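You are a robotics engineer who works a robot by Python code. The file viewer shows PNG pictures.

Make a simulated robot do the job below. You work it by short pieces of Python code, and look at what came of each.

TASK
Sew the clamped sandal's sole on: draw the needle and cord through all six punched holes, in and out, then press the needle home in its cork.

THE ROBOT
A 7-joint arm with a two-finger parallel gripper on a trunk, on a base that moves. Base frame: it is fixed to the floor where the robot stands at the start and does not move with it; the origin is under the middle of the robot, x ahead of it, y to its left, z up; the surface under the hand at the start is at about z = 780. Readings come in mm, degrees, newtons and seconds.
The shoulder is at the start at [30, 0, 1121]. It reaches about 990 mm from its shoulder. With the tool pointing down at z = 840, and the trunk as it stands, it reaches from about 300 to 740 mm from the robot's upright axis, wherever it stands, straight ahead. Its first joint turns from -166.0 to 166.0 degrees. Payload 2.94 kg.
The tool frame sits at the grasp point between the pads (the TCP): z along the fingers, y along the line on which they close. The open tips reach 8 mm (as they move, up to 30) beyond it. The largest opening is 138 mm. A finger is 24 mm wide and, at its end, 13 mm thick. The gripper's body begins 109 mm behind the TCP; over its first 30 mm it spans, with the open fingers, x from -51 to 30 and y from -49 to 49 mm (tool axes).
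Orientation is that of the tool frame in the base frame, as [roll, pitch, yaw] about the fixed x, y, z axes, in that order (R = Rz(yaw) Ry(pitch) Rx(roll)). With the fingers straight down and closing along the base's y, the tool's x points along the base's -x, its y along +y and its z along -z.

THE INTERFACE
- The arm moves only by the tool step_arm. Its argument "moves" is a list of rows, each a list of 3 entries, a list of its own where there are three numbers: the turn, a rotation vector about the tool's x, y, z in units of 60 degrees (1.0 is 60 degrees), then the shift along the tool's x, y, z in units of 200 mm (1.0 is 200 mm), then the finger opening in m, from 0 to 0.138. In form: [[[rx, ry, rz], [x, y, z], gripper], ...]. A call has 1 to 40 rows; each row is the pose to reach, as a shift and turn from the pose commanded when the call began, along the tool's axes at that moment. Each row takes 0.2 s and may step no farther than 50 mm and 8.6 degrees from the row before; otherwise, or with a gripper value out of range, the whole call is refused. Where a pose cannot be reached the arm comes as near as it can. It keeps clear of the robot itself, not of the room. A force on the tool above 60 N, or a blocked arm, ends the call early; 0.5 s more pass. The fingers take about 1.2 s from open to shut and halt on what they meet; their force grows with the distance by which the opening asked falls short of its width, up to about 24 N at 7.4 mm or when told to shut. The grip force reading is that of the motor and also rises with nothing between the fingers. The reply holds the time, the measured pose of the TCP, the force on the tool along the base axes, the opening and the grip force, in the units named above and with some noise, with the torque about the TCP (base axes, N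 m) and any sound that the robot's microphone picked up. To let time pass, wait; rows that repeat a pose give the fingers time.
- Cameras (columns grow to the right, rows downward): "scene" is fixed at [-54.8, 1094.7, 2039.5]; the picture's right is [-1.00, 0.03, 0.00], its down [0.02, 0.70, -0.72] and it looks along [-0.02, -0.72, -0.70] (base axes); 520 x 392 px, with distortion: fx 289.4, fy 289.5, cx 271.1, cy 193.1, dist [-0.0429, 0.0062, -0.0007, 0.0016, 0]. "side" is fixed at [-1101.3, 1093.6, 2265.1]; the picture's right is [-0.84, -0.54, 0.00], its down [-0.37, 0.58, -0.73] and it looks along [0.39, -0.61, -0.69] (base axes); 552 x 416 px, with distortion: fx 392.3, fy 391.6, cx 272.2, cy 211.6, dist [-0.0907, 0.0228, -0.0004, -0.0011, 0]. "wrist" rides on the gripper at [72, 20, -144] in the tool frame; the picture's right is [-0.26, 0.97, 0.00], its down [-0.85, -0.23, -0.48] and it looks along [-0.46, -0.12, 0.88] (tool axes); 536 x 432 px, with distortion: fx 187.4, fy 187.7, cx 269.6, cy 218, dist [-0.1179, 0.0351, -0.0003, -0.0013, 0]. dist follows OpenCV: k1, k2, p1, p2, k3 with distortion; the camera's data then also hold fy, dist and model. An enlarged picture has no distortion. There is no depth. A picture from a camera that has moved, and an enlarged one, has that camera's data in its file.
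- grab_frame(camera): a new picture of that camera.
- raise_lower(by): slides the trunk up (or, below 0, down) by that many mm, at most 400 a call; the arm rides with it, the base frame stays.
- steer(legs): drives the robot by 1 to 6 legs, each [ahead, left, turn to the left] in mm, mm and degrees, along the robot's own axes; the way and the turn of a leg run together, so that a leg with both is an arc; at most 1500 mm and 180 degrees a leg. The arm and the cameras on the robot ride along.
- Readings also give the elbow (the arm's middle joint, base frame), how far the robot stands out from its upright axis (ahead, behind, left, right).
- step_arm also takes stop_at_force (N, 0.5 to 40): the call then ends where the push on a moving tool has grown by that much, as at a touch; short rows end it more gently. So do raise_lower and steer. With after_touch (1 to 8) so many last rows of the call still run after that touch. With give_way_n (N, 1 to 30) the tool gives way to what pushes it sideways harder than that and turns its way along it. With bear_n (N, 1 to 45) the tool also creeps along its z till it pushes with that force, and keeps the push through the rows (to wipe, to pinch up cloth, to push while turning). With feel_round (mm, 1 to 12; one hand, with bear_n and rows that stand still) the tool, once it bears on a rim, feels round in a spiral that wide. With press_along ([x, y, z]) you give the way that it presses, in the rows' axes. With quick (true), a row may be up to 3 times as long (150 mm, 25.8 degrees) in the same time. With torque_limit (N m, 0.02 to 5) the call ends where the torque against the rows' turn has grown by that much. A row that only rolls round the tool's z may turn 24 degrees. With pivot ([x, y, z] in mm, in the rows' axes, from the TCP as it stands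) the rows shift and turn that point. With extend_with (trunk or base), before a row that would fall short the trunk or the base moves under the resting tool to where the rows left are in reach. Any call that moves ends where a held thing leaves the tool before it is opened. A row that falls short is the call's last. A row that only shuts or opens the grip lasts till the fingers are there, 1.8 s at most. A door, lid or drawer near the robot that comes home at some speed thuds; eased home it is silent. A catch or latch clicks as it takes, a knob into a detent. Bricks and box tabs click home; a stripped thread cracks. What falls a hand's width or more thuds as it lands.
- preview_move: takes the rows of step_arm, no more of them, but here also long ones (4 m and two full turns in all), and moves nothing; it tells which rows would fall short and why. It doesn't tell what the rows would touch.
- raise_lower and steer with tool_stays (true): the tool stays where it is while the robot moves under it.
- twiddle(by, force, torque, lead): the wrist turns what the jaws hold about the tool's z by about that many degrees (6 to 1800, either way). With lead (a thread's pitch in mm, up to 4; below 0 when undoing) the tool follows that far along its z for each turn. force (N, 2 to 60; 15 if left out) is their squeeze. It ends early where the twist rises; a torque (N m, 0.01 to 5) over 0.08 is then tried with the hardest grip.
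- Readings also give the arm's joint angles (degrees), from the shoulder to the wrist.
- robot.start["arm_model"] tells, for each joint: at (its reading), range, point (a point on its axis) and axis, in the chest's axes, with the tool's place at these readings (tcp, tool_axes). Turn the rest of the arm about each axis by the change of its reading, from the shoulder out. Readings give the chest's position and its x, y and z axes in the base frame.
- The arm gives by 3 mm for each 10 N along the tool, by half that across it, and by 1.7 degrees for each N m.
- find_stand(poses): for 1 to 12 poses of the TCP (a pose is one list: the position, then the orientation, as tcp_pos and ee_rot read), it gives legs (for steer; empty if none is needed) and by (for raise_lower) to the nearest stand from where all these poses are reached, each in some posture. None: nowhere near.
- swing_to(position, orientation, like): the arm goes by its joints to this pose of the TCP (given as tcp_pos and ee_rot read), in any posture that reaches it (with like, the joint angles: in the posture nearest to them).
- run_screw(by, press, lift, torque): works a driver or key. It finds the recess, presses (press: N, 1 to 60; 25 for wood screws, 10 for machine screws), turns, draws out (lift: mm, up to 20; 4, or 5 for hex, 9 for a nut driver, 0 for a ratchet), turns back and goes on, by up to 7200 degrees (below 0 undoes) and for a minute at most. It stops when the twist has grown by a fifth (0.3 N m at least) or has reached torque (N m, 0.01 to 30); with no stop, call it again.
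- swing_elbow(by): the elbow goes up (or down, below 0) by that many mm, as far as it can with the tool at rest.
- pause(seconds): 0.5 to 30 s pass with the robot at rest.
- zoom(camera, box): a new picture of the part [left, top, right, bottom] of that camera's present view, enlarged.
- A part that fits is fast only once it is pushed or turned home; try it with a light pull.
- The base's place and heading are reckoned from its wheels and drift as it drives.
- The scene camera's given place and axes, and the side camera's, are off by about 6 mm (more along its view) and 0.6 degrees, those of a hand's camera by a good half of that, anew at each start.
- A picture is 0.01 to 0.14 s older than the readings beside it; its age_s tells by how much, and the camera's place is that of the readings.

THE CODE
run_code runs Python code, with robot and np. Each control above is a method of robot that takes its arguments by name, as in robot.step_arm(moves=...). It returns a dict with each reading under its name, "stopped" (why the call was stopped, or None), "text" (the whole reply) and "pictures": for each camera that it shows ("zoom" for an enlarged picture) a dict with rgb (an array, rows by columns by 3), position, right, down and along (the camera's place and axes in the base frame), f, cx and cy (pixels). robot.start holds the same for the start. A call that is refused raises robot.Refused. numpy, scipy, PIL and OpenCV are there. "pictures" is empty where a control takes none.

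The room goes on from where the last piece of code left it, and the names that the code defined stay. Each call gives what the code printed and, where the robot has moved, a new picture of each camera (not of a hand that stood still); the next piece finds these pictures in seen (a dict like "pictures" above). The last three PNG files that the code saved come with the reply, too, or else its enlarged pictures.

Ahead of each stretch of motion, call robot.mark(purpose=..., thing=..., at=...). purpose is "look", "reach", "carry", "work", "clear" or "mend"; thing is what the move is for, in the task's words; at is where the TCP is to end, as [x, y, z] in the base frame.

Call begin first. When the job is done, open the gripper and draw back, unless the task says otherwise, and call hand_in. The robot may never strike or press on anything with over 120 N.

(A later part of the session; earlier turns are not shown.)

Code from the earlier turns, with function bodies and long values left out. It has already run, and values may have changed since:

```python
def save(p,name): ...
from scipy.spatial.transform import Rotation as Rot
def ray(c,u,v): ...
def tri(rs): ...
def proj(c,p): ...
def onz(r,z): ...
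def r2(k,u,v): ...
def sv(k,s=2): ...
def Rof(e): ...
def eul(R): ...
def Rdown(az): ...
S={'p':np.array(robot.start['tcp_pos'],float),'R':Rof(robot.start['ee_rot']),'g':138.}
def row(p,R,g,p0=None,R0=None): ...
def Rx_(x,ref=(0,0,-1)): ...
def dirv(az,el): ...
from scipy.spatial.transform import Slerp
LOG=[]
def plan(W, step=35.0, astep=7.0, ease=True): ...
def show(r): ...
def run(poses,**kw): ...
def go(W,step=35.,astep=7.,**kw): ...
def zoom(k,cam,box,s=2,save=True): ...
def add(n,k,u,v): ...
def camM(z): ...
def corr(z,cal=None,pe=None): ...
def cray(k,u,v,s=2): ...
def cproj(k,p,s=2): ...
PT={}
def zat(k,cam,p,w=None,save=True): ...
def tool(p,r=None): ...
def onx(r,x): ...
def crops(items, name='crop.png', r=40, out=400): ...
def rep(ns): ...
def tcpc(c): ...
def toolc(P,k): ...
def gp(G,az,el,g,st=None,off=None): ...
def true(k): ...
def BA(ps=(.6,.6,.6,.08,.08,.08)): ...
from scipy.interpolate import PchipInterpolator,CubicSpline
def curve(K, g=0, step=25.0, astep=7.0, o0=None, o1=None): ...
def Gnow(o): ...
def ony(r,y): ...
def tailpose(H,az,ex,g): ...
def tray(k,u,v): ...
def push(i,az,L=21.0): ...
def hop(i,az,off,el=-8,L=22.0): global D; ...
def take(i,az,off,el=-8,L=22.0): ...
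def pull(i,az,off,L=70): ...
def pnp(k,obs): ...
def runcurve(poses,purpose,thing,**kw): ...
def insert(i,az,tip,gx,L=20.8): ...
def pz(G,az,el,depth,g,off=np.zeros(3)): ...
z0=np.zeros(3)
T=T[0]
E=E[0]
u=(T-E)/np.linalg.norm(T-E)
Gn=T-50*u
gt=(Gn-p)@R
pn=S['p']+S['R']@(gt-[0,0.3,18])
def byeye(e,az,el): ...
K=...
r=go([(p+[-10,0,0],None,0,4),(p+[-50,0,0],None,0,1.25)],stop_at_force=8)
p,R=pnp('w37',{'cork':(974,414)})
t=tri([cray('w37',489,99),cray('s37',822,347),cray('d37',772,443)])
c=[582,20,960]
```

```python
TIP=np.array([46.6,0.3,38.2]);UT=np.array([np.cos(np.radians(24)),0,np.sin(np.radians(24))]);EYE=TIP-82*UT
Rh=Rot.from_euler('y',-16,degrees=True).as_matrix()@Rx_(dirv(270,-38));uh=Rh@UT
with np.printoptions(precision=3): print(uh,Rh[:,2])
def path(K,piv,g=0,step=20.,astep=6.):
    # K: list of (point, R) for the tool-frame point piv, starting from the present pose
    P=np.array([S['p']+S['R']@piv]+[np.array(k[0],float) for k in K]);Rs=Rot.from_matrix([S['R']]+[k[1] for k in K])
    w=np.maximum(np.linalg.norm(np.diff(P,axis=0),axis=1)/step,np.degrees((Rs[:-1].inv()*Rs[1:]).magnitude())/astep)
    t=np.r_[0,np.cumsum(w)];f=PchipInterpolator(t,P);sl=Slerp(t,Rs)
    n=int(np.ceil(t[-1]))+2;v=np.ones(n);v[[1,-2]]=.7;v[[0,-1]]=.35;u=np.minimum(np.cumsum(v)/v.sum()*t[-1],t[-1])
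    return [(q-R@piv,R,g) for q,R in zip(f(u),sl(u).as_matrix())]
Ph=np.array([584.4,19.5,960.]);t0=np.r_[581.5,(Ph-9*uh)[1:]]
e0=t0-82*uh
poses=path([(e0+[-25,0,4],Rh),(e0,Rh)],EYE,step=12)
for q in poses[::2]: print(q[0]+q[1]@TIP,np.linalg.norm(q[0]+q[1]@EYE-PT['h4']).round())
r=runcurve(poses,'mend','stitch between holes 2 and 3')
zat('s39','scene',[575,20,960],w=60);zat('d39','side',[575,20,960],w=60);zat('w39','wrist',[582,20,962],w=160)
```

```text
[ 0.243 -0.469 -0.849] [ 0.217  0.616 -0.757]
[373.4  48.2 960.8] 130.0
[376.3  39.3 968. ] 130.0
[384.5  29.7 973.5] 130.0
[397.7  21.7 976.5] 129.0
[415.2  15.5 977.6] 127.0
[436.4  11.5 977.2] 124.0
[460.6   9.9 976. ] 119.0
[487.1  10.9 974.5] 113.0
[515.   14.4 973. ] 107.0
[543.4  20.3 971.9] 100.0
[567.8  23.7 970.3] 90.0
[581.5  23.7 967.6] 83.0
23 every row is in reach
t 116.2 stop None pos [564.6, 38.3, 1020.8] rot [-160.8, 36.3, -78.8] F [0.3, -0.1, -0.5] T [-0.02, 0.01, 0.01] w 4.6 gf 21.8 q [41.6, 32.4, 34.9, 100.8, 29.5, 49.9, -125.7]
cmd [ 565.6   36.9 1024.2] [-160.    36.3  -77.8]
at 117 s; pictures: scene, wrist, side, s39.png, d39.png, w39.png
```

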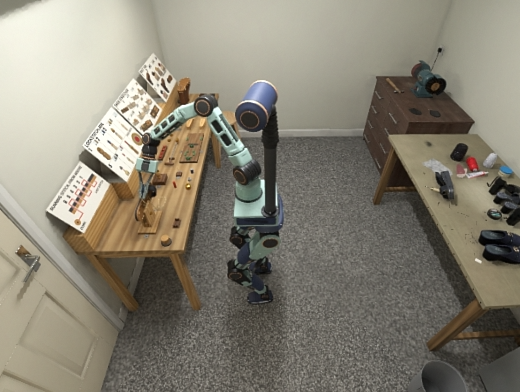

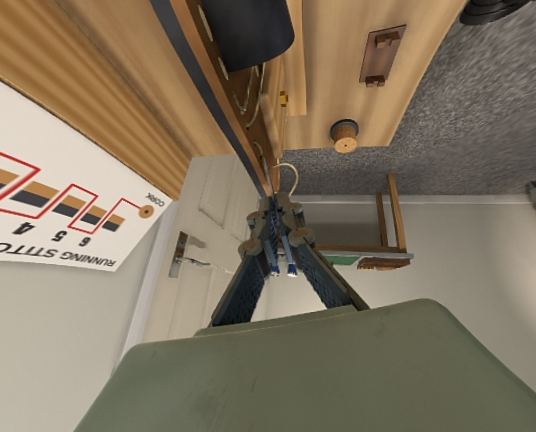

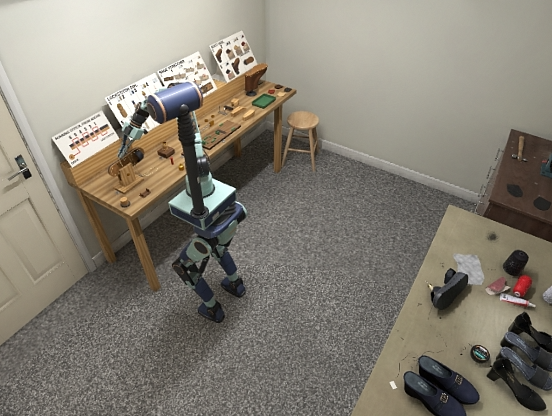

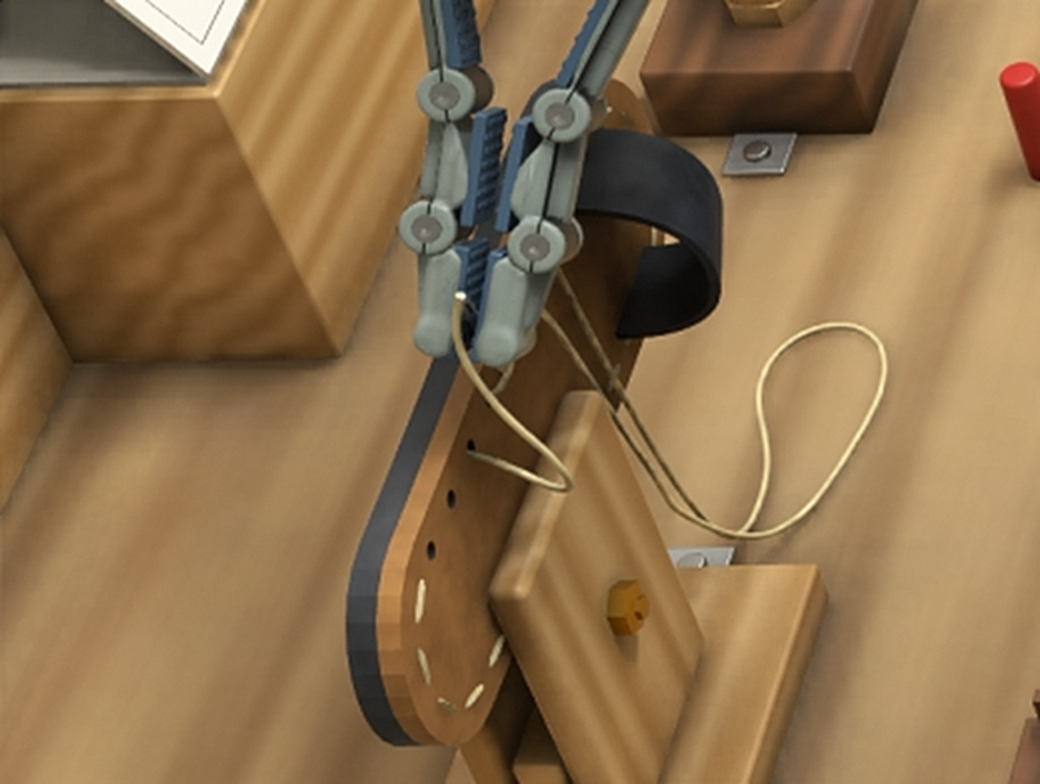

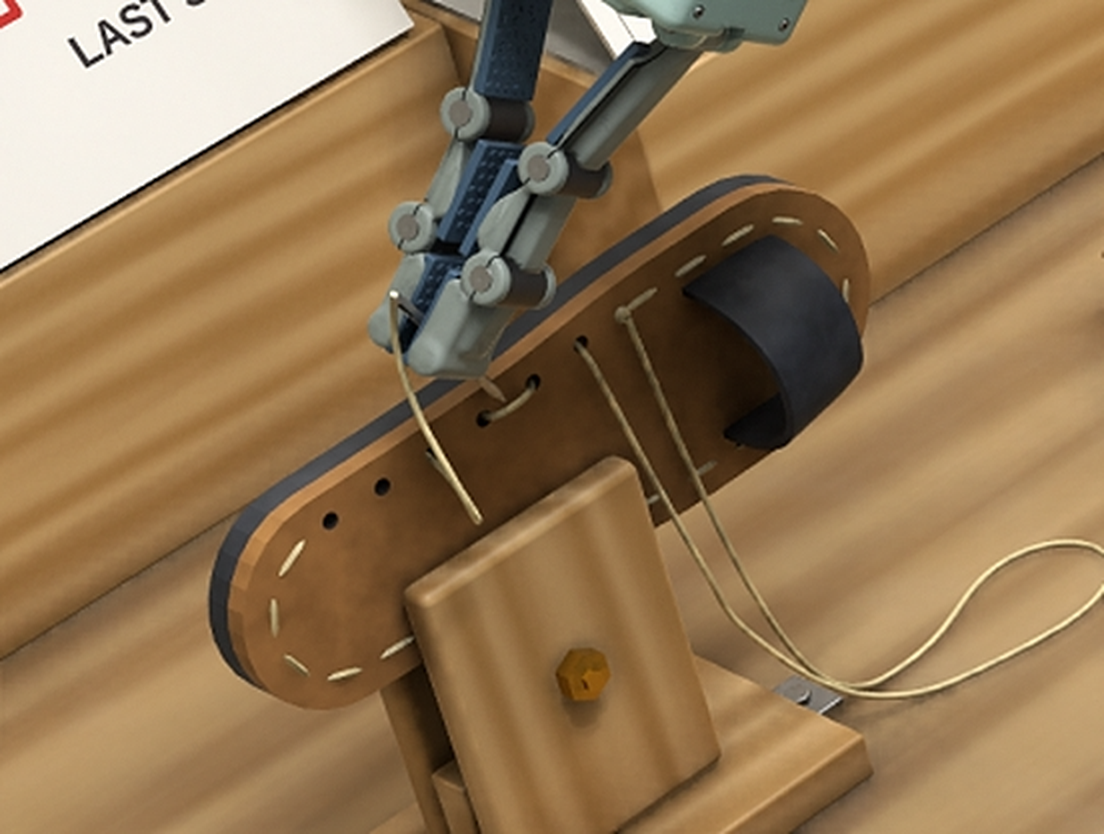

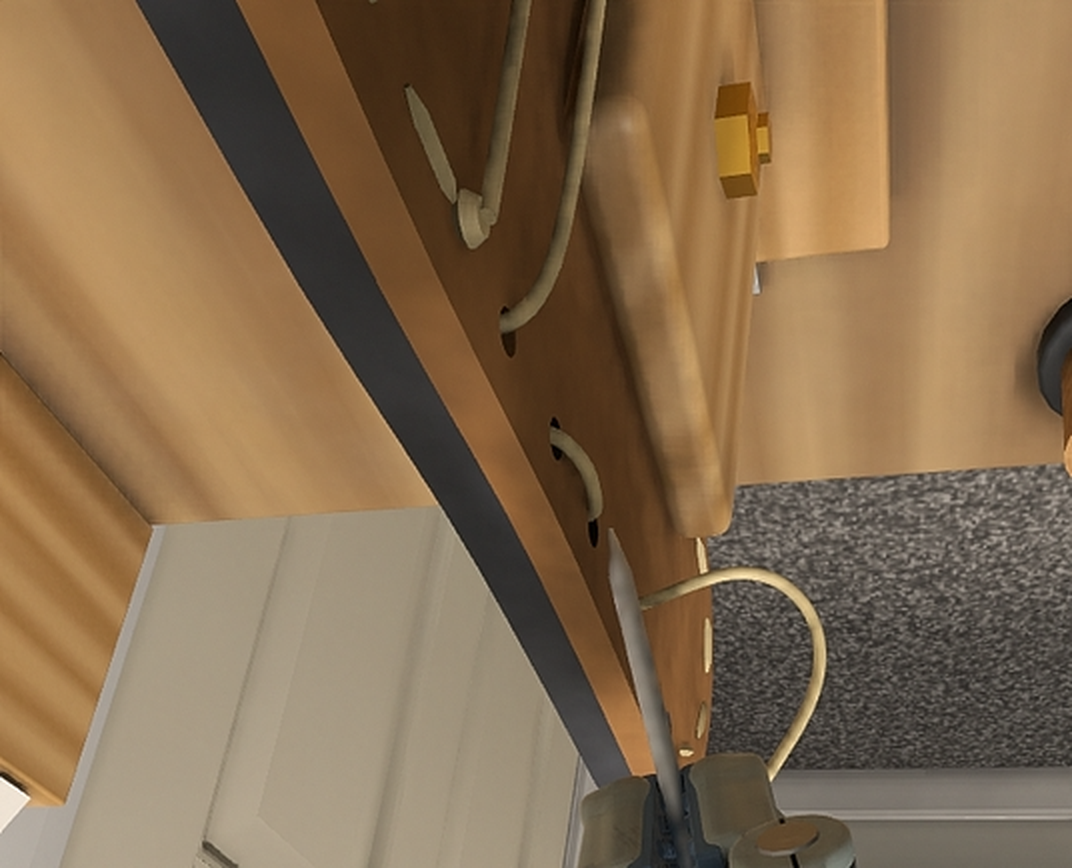

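```python
import re
def run(poses,**kw):
    rows=[row(*q) for q in poses];prev=[(S['p'],S['R'],S['g'])]+list(poses)
    r=robot.step_arm(moves=rows,**kw)
    if r['stopped']:
        m=re.search(r'row (\d+)',r['stopped'])
        if "row's line" in r['stopped'] and m:
            i=int(m.group(1));q=np.array(r['tcp_pos'],float);best=None
            for j in range(max(1,i-3),i+1):
                a,b=prev[j-1],prev[j];d=b[0]-a[0];s=np.clip((q-a[0])@d/max(d@d,1e-9),0,1);e=np.linalg.norm(a[0]+s*d-q)
                if best is None or e<best[0]: best=(e,a[0]+s*d,a[1]@Rot.from_rotvec(s*Rot.from_matrix(a[1].T@b[1]).as_rotvec()).as_matrix())
            S['p'],S['R']=best[1:]
        else:
            S['p']=np.array(r['tcp_pos'],float);S['R']=Rof(r['ee_rot'])
        S['g']=poses[-1][2]
    else:
        S['p'],S['R'],S['g']=poses[-1]
    S['r']=r;LOG.append((S['p'].copy(),S['R'].copy(),{k:v for k,v in r.items() if k!='pictures'}))
    show(r);print('cmd',S['p'],eul(S['R']),r.get('heard',''),r.get('mean force',''))
    return r
p,R=pnp('w39',{'h1':(507.5,332),'h2':(556,439),'h3':(593,529)})
t=tri([cray('w39',611,528),cray('d39',503,401)]);print(t,p+R@TIP,(t[0]-p)@R)
e=tri([cray('s39',460,296),cray('d39',394,293)]);print(e,p+R@EYE)
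print('stitch',[onz(cray('w39',*uv),960) for uv in [(570,445),(586,468),(595,492),(597,512)]])
S['p'],S['R']=p.copy(),R.copy()
with np.printoptions(precision=3): print(R@UT)
```

```text
res [-0.   0.9 -0.3 -0.6  0.3 -0.9] true-cmd [-0.6  1.1 -2.8] [-160.9   36.3  -78.4]
(array([580.4,  25.3, 964.4]), [0.18640197573013814, 0.18640197573024295]) [580.2  24.6 964.7] [46.3  0.2 38.9]
(array([ 561.8,   62. , 1033.8]), [0.30619871955625194, 0.30619871955624894]) [ 561.1   63.3 1034.4]
stitch [array([583.7,  12.2, 960. ]), array([582.6,  17. , 960. ]), array([582.5,  22. , 960. ]), array([583.3,  26.4, 960. ])]
[ 0.232 -0.472 -0.85 ]
at 117 s; pictures: none, as the robot has not moved
```

```python
p=S['p'].copy()
robot.mark(purpose='mend',thing='stitch between holes 2 and 3',at=(p+[4.6,-8,-9]).tolist())
r=go([(p+[3,-2.5,1],None,0,2.1),(p+[4.8,-2.5,1],None,0,0.45)],stop_at_force=2)
print(S['p']-p)
zat('d40','side',[575,20,960],w=50);zat('w40','wrist',[582,20,962],w=90)
```

```text
t 118.2 stop None pos [567.1, 34.4, 1023.3] rot [-160.8, 36.3, -78.3] F [0.2, 0.0, 0.3] T [0.01, 0.01, 0.02] w 4.6 gf 21.7 q [41.3, 33.0, 34.7, 99.5, 28.9, 50.9, -125.5]
cmd [ 569.8   35.5 1022.5] [-160.9   36.3  -78.4]  
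[ 4.8 -2.5  1. ]
at 118 s; pictures: scene, wrist, side, d40.png, w40.png
```

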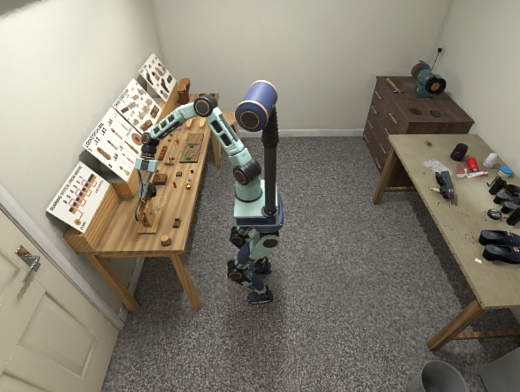

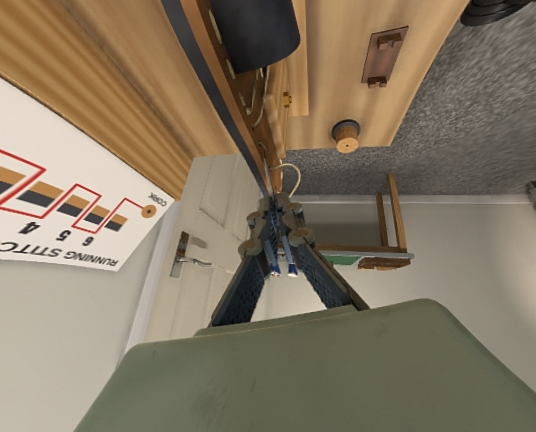

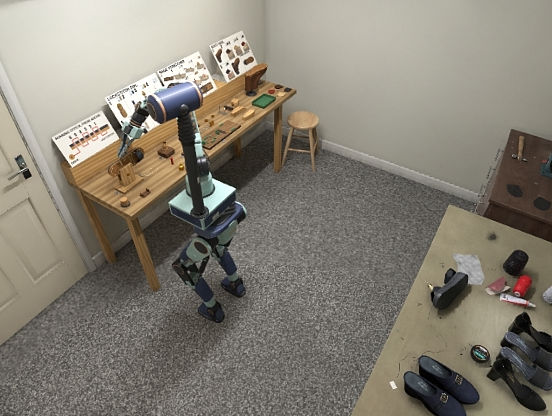

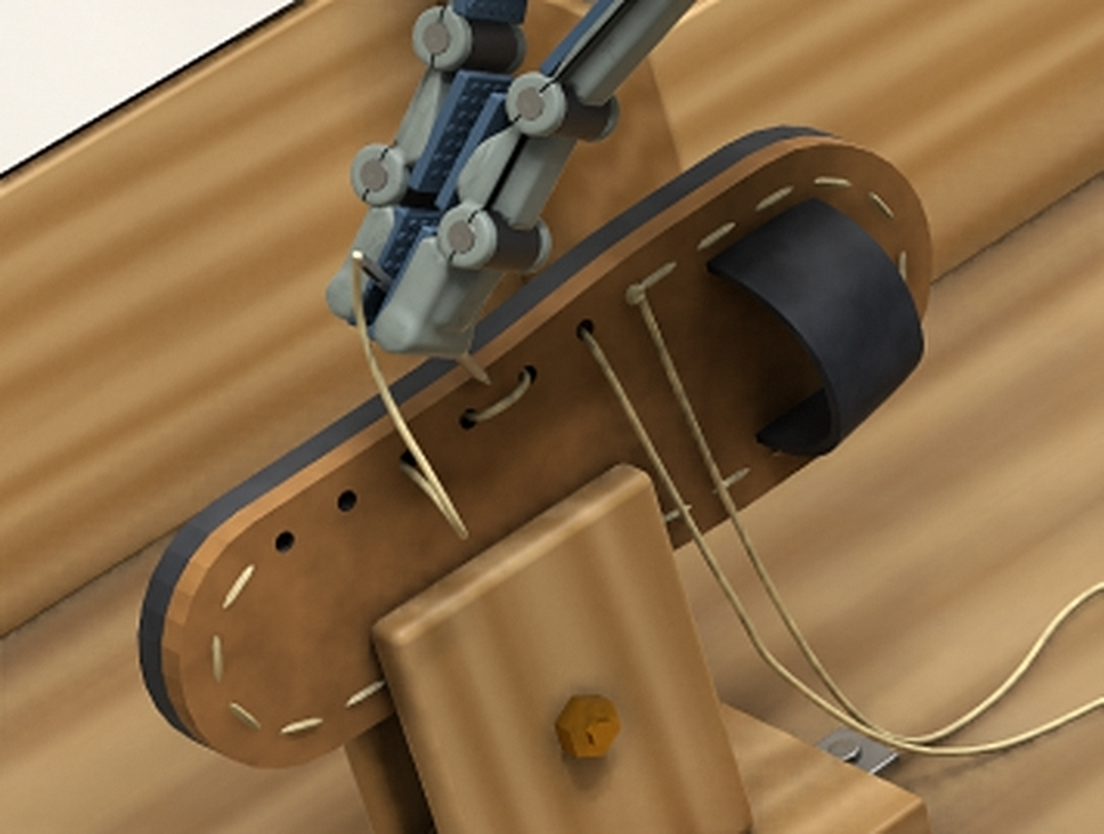

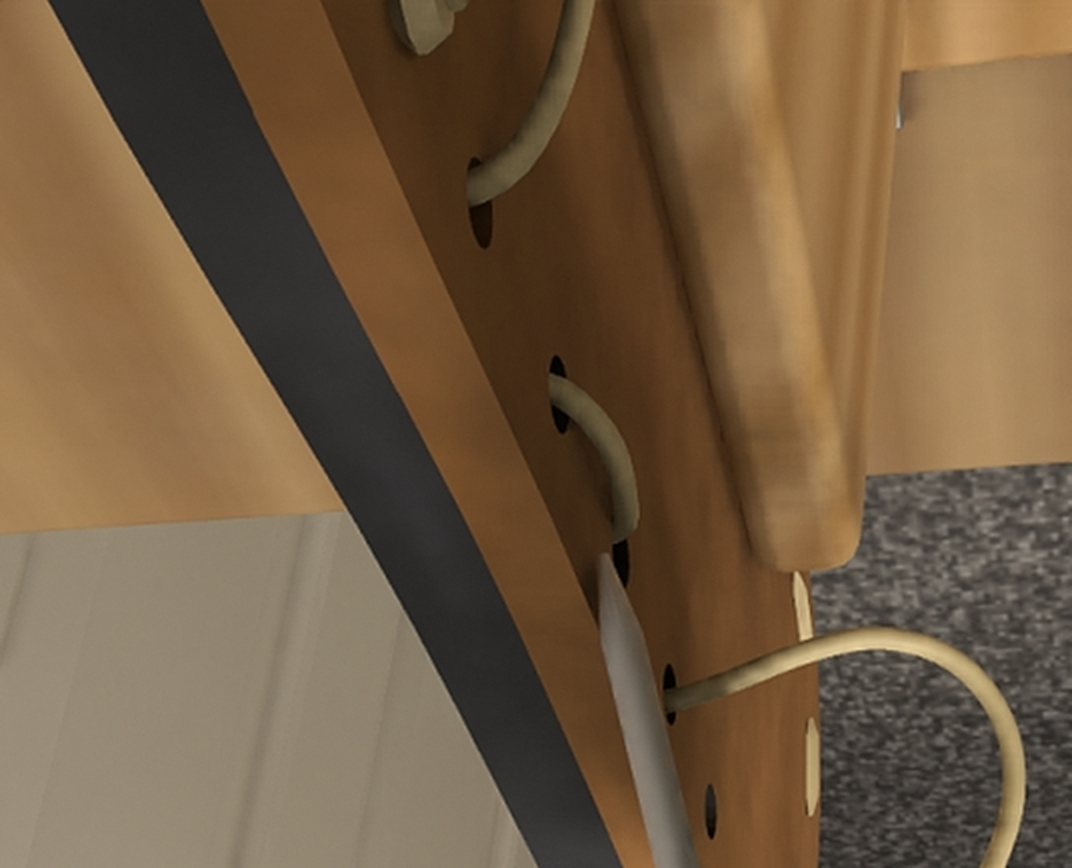

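```python
p,R=pnp('w40',{'h1':(480.5,203),'h2':(559.5,394),'h4':(670.5,694),'h5':(711,812)})
t=tri([cray('w40',605,553),cray('d40',489,385)]);print(t,p+R@TIP,(t[0]-p)@R)
print('stitch',[onz(cray('w40',*uv),960) for uv in [(580,400),(605,437),(620,480),(626,520)]])
```

```text
res [-0.4  0.4 -0.2 -0.7  0.4  0.4  0.4 -0.1] true-cmd [-1.2  0.1  0.5] [-160.9   36.2  -78.3]
(array([584. ,  22.9, 965.7]), [0.012121225705785986, 0.012121225705771226]) [583.8  22.2 966.3] [46.4  0.3 39. ]
stitch [array([584. ,  11.6, 960. ]), array([582.9,  15.8, 960. ]), array([582.8,  20.8, 960. ]), array([583.4,  25.6, 960. ])]
at 118 s; pictures: none, as the robot has not moved
```

```python
p=S['p'].copy();dn=np.array([0,-0.485,-0.875])
r=go([(p+[1.0,0,0]+1.5*dn,None,0,0.7),(p+[1.0,0,0]+11*dn,None,0,0.8)],stop_at_force=3)
print(S['p']-p)
zat('d41','side',[575,20,960],w=50);zat('w41','wrist',[582,20,962],w=90)
```

```text
t 119.8 stop stopped in row 5: the force on the tool changed by as much as was asked; the commanded pose now lies on the row's line, as far along as the tool got pos [569.5, 33.7, 1022.6] rot [-160.8, 36.2, -78.5] F [-1.2, -0.5, -0.3] T [-0.04, 0.05, -0.01] w 4.6 gf 21.6 q [41.3, 33.2, 34.6, 99.3, 28.7, 50.9, -125.4]
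cmd [ 570.1   35.3 1022. ] [-160.9   36.3  -78.4]  
[ 0.3 -0.2 -0.4]
at 120 s; pictures: scene, wrist, side, d41.png, w41.png
```

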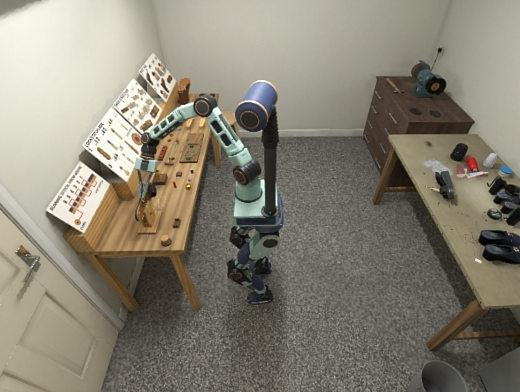

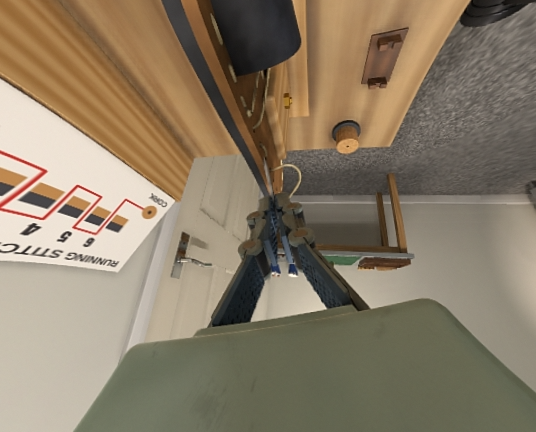

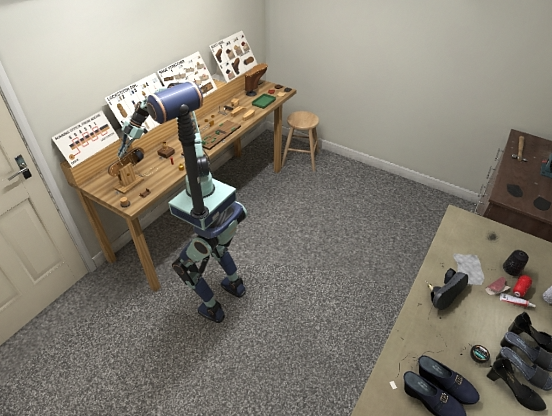

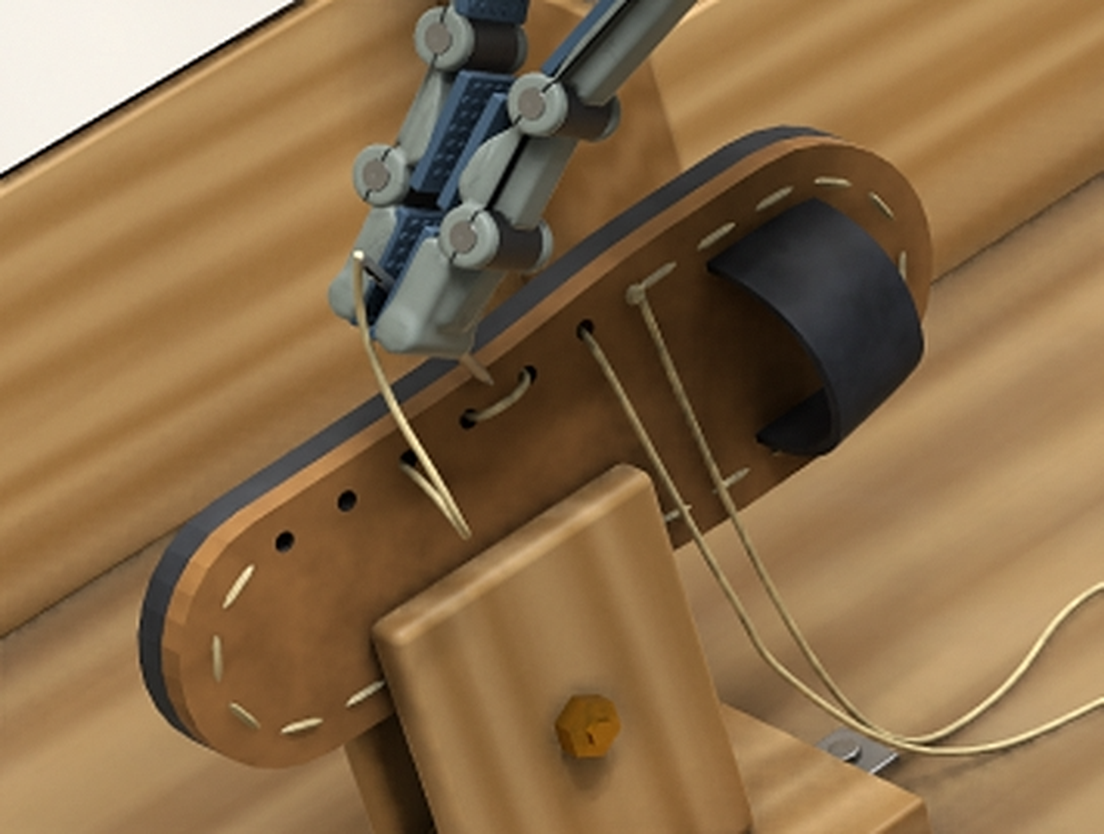

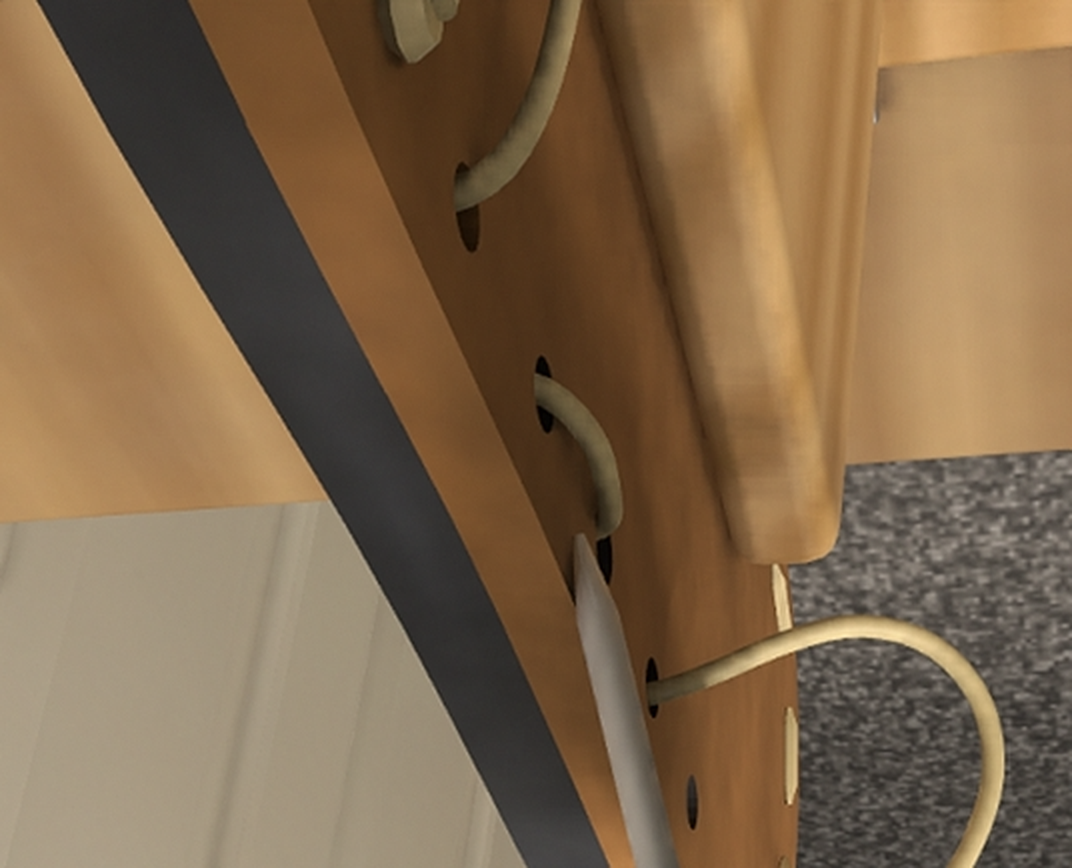

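```python
p,R=pnp('w41',{'h1':(467,207),'h2':(544.5,394),'h4':(653,688),'h5':(692.5,802)})
t=tri([cray('w41',580,534),cray('d41',493,385)]);print(t,p+R@TIP,(t[0]-p)@R)
p=S['p'].copy()
r=go([(p+[-0.15,0,0]+1.5*dn,None,0,0.8),(p+[-0.15,0,0]+10*dn,None,0,0.8)],stop_at_force=3.5)
print(S['p']-p)
zat('d42','side',[575,20,960],w=50);zat('w42','wrist',[582,20,962],w=90)
```

```text
res [ 0.2  1.  -0.2 -0.9  0.1 -0.7  0.1  0.3] true-cmd [-0.7 -0.6 -0. ] [-161.    36.2  -78.4]
(array([584.4,  21.6, 964.9]), [0.1739803837541088, 0.17398038375388047]) [584.5  21.3 965.2] [46.5  0.5 38.6]
t 121.7 stop stopped in row 7: the force on the tool changed by as much as was asked; the commanded pose now lies on the row's line, as far along as the tool got pos [570.1, 33.6, 1019.9] rot [-161.0, 36.3, -78.5] F [-0.2, -0.5, 0.0] T [0.0, 0.04, -0.02] w 4.6 gf 21.4 q [41.3, 33.5, 34.5, 99.3, 28.7, 50.7, -125.6]
cmd [ 570.    34.  1019.7] [-160.9   36.3  -78.4]  
[-0.1 -1.3 -2.3]
at 122 s; pictures: scene, wrist, side, d42.png, w42.png
```

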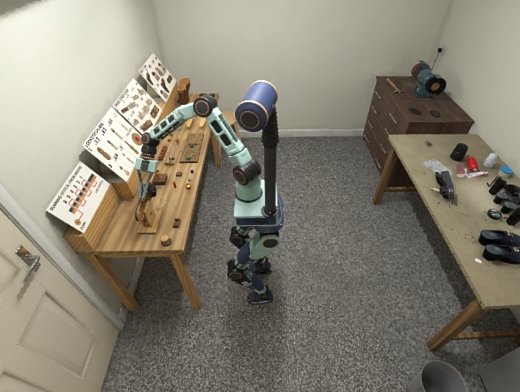

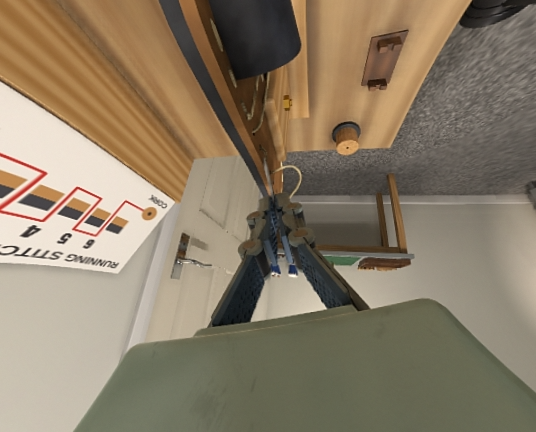

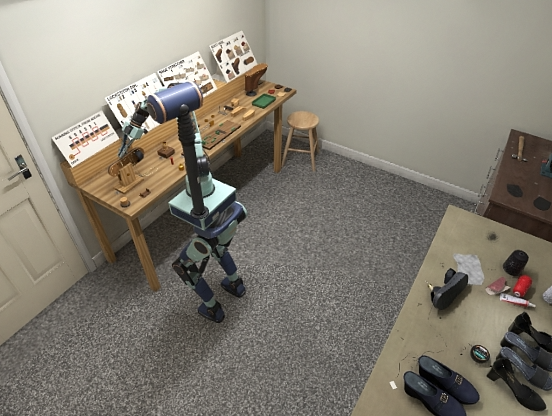

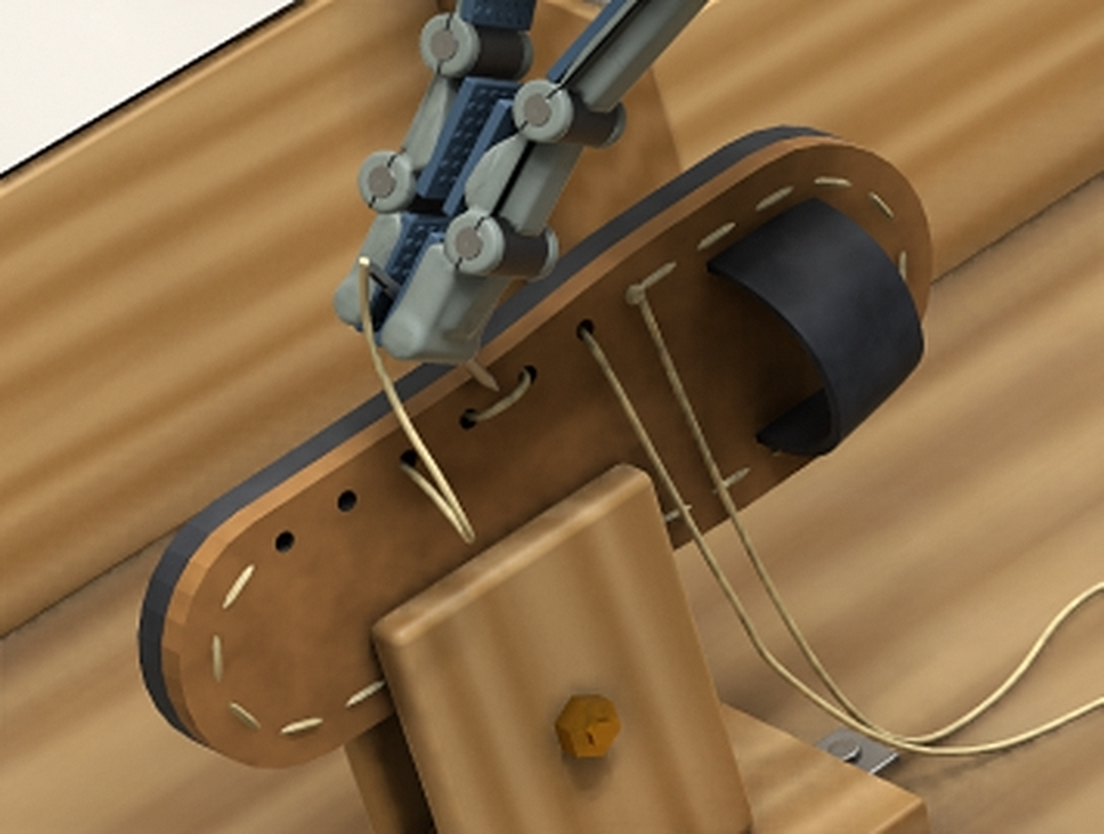

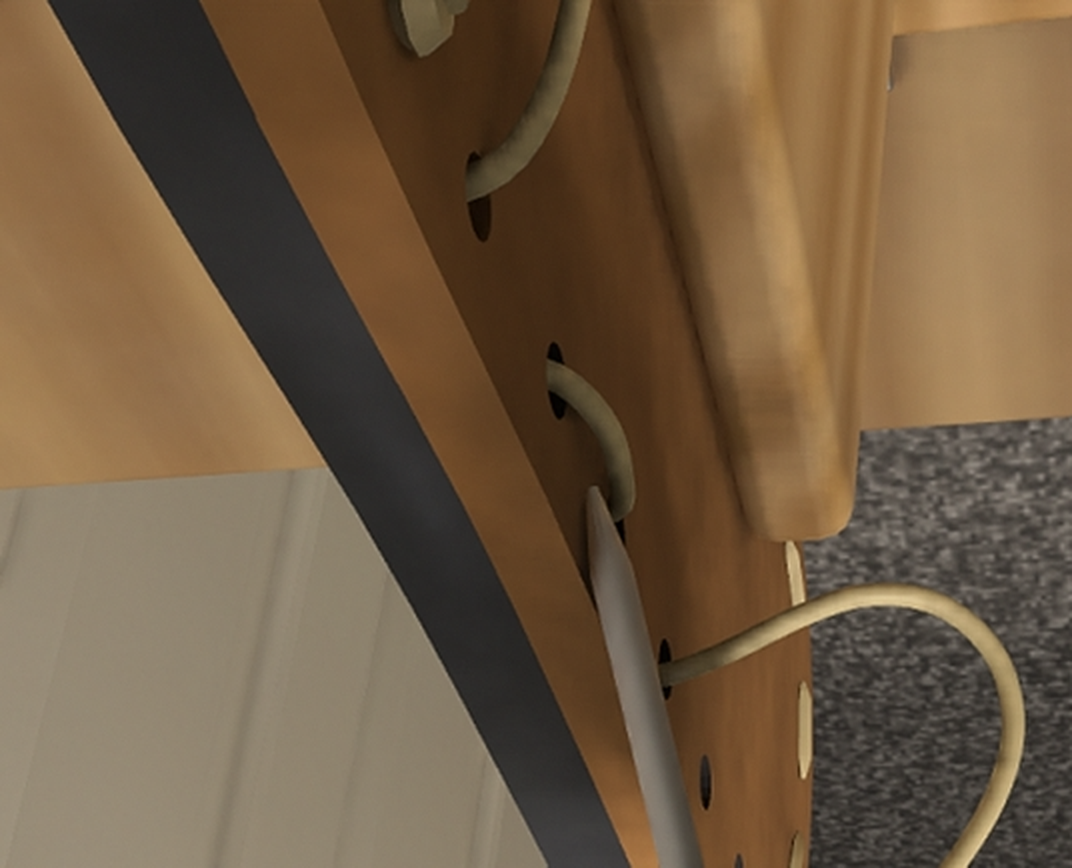

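```python
p,R=pnp('w42',{'h1':(479,197),'h2':(556.5,381),'h4':(665.5,669),'h5':(705.5,783)})
t=tri([cray('w42',593,486),cray('d42',498,391)]);print(t,p+R@TIP,(t[0]-p)@R)
p=S['p'].copy()
r=go([(p+[-0.35,0,0]+0.3*dn,None,0,0.8),(p+[-0.35,0,0]+8*dn,None,0,0.7)],stop_at_force=3.5)
print(S['p']-p)
zat('d43','side',[575,20,960],w=50);zat('w43','wrist',[582,20,962],w=90)
```

```text
res [-0.6  1.2 -0.3 -1.2  0.6  0.3  0.6 -0.4] true-cmd [-0.7 -0.4 -0.1] [-161.    36.2  -78.5]
(array([584.5,  20.7, 962.3]), [0.08919126107570333, 0.08919126107589022]) [584.5  20.2 962.8] [46.5  0.4 38.9]
t 124.6 stop None pos [568.9, 28.4, 1013.2] rot [-160.8, 36.2, -78.4] F [-0.4, -0.7, 0.3] T [-0.01, -0.05, 0.06] w 4.6 gf 21.7 q [41.7, 34.2, 34.5, 99.6, 28.6, 50.1, -126.6]
cmd [ 569.6   30.1 1012.7] [-160.9   36.3  -78.4]  
[-0.4 -3.9 -7. ]
at 125 s; pictures: scene, wrist, side, d43.png, w43.png
```

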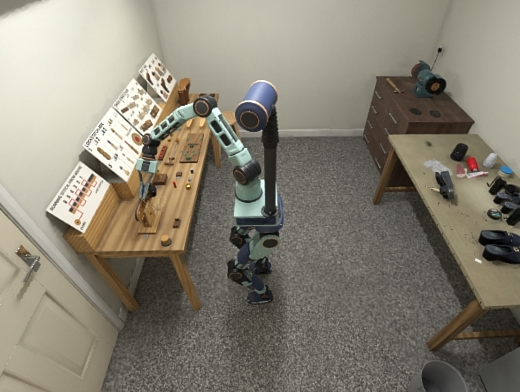

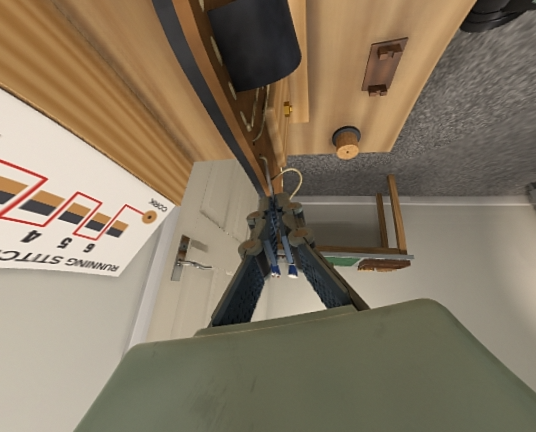

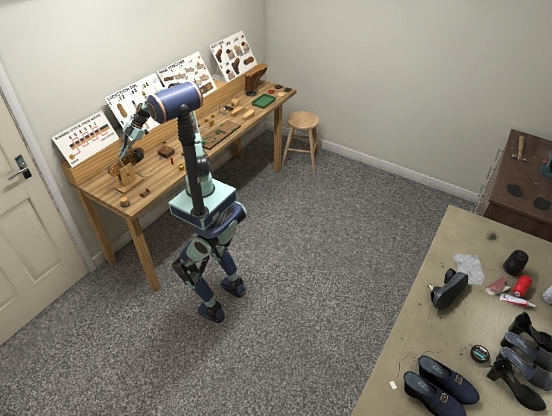

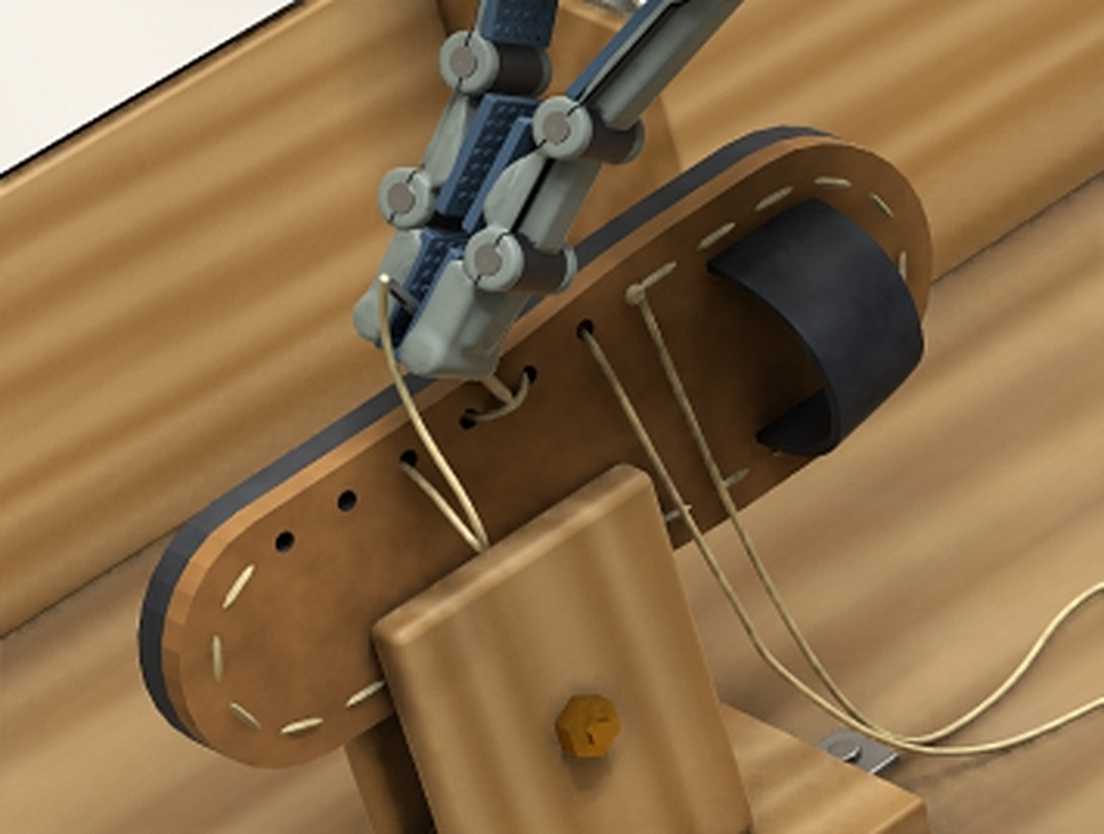

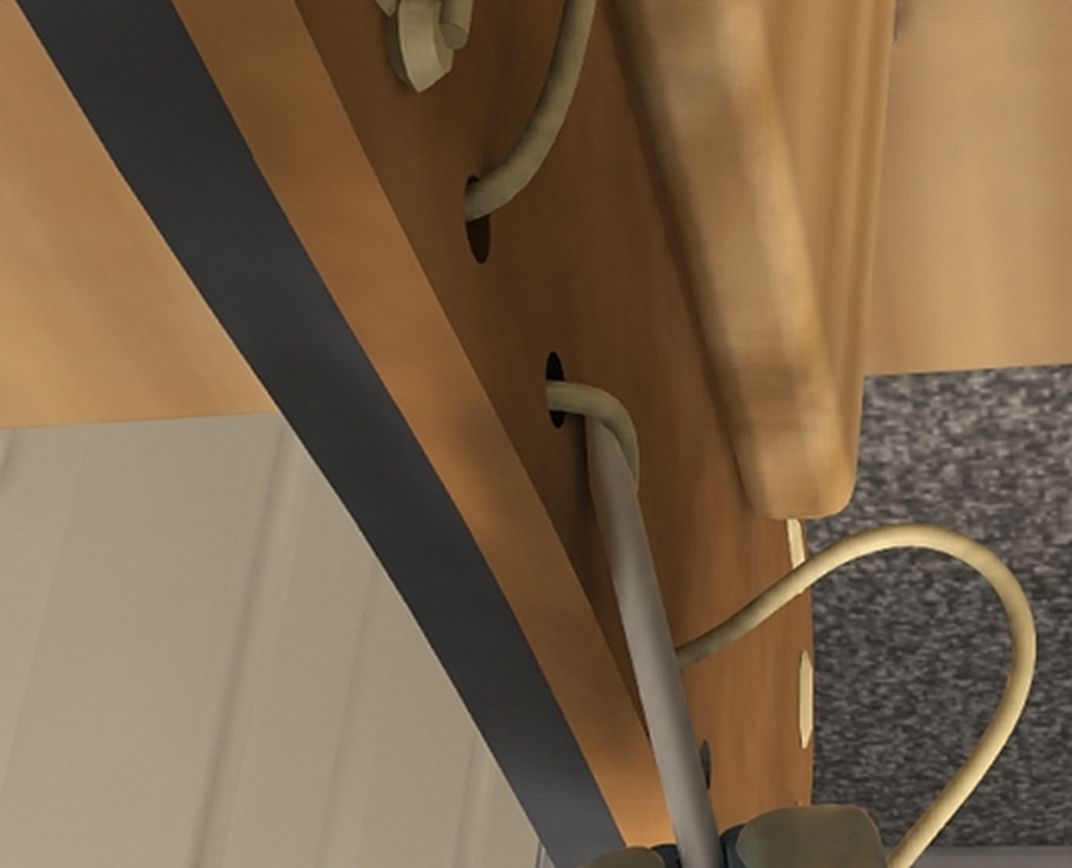

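```python
p,R=pnp('w43',{'h1':(477.5,219),'h2':(555.5,390)})
tip=p+R@np.array([46.5,0.4,38.9]);print(tip)
zat('s43','scene',[582,20,958],w=40,save=False)
u_=R@UT
crops([(k,*cproj(k,tip),[cproj(k,tip),cproj(k,tip-4*u_),cproj(k,tip-8*u_)]) for k in ['w43','d43','s43']],r=70,out=500)
A=[(560,395),(580,397),(597,403),(612,413),(624,432),(629,455),(630,480)];B=[(527,378),(525,388),(521,398),(514,406),(503,411),(490,415),(478,417)]
Bf=np.array([np.interp(np.linspace(0,6,200),range(7),np.array(B)[:,i]) for i in (0,1)]).T
for a in A:
    c=[tri([cray('w43',*a),cray('d43',*b)]) for b in Bf];j=np.argmin([x[1][0] for x in c]);print(a,Bf[j],c[j][0],round(c[j][1][0],2))
```

```text
res [-0.2  1.   0.3 -1.1] true-cmd [-0.1  0.4 -0.9] [-160.9   36.3  -78.4]
[584.7  17.7 954.5]
(560, 395) [500.5 411.8] [588.2  19.4 953.3] 0.01
(580, 397) [525.7 384.6] [583.9  12.5 959.6] 0.0
(597, 403) [523.6 391.6] [583.   14.3 958.8] 0.0
(612, 413) [516.2 403.5] [582.8  17.6 957. ] 0.0
(624, 432) [524.7 388.9] [580.7  15.2 961.1] 0.0
(629, 455) [526.8 378.9] [579.8  14.3 964.1] 0.0
(630, 480) [493.9 413.8] [582.8  24.9 958.1] 0.0
at 125 s; pictures: crop.png
```

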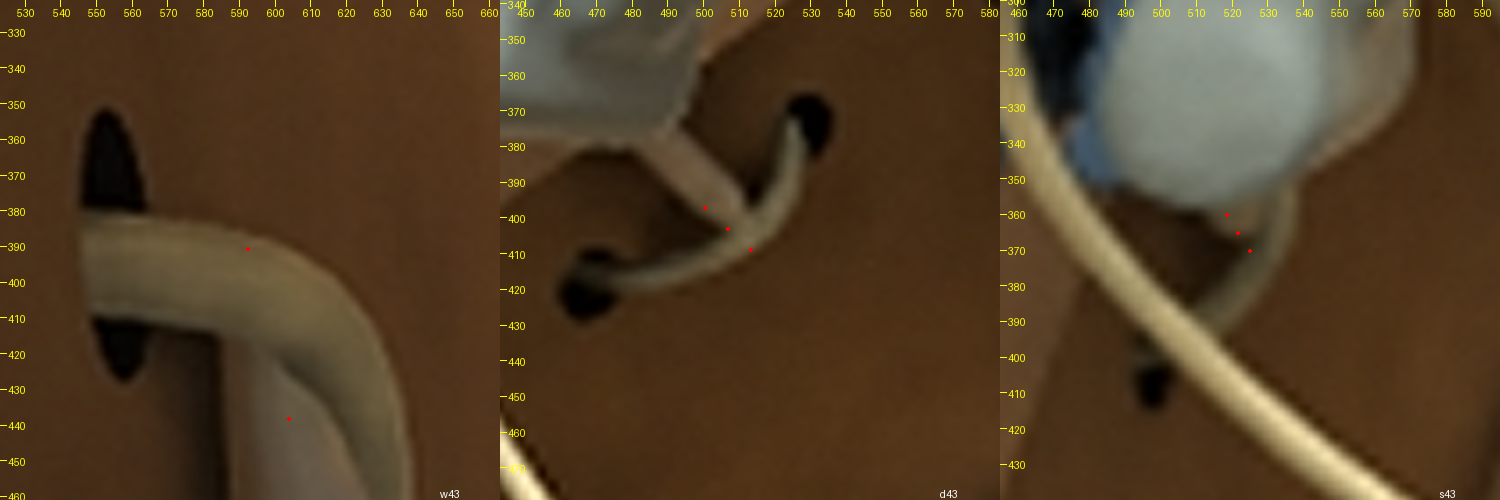

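```python
p=S['p'].copy()
r=go([(p+[-0.1,-2,-8],None,0,0.8)],stop_at_force=4)
print(S['p']-p)
zat('d44','side',[575,20,960],w=50);zat('w44','wrist',[582,20,958],w=90)
```

```text
t 127.3 stop None pos [568.7, 29.1, 1006.4] rot [-161.0, 36.4, -78.4] F [-1.7, 0.8, 1.4] T [0.03, 0.1, -0.02] w 4.6 gf 21.8 q [41.7, 35.2, 34.3, 99.5, 28.4, 49.8, -127.0]
cmd [ 569.5   28.1 1004.7] [-160.9   36.3  -78.4]  
[-0.1 -2.  -8. ]
at 128 s; pictures: scene, wrist, side, d44.png, w44.png
```

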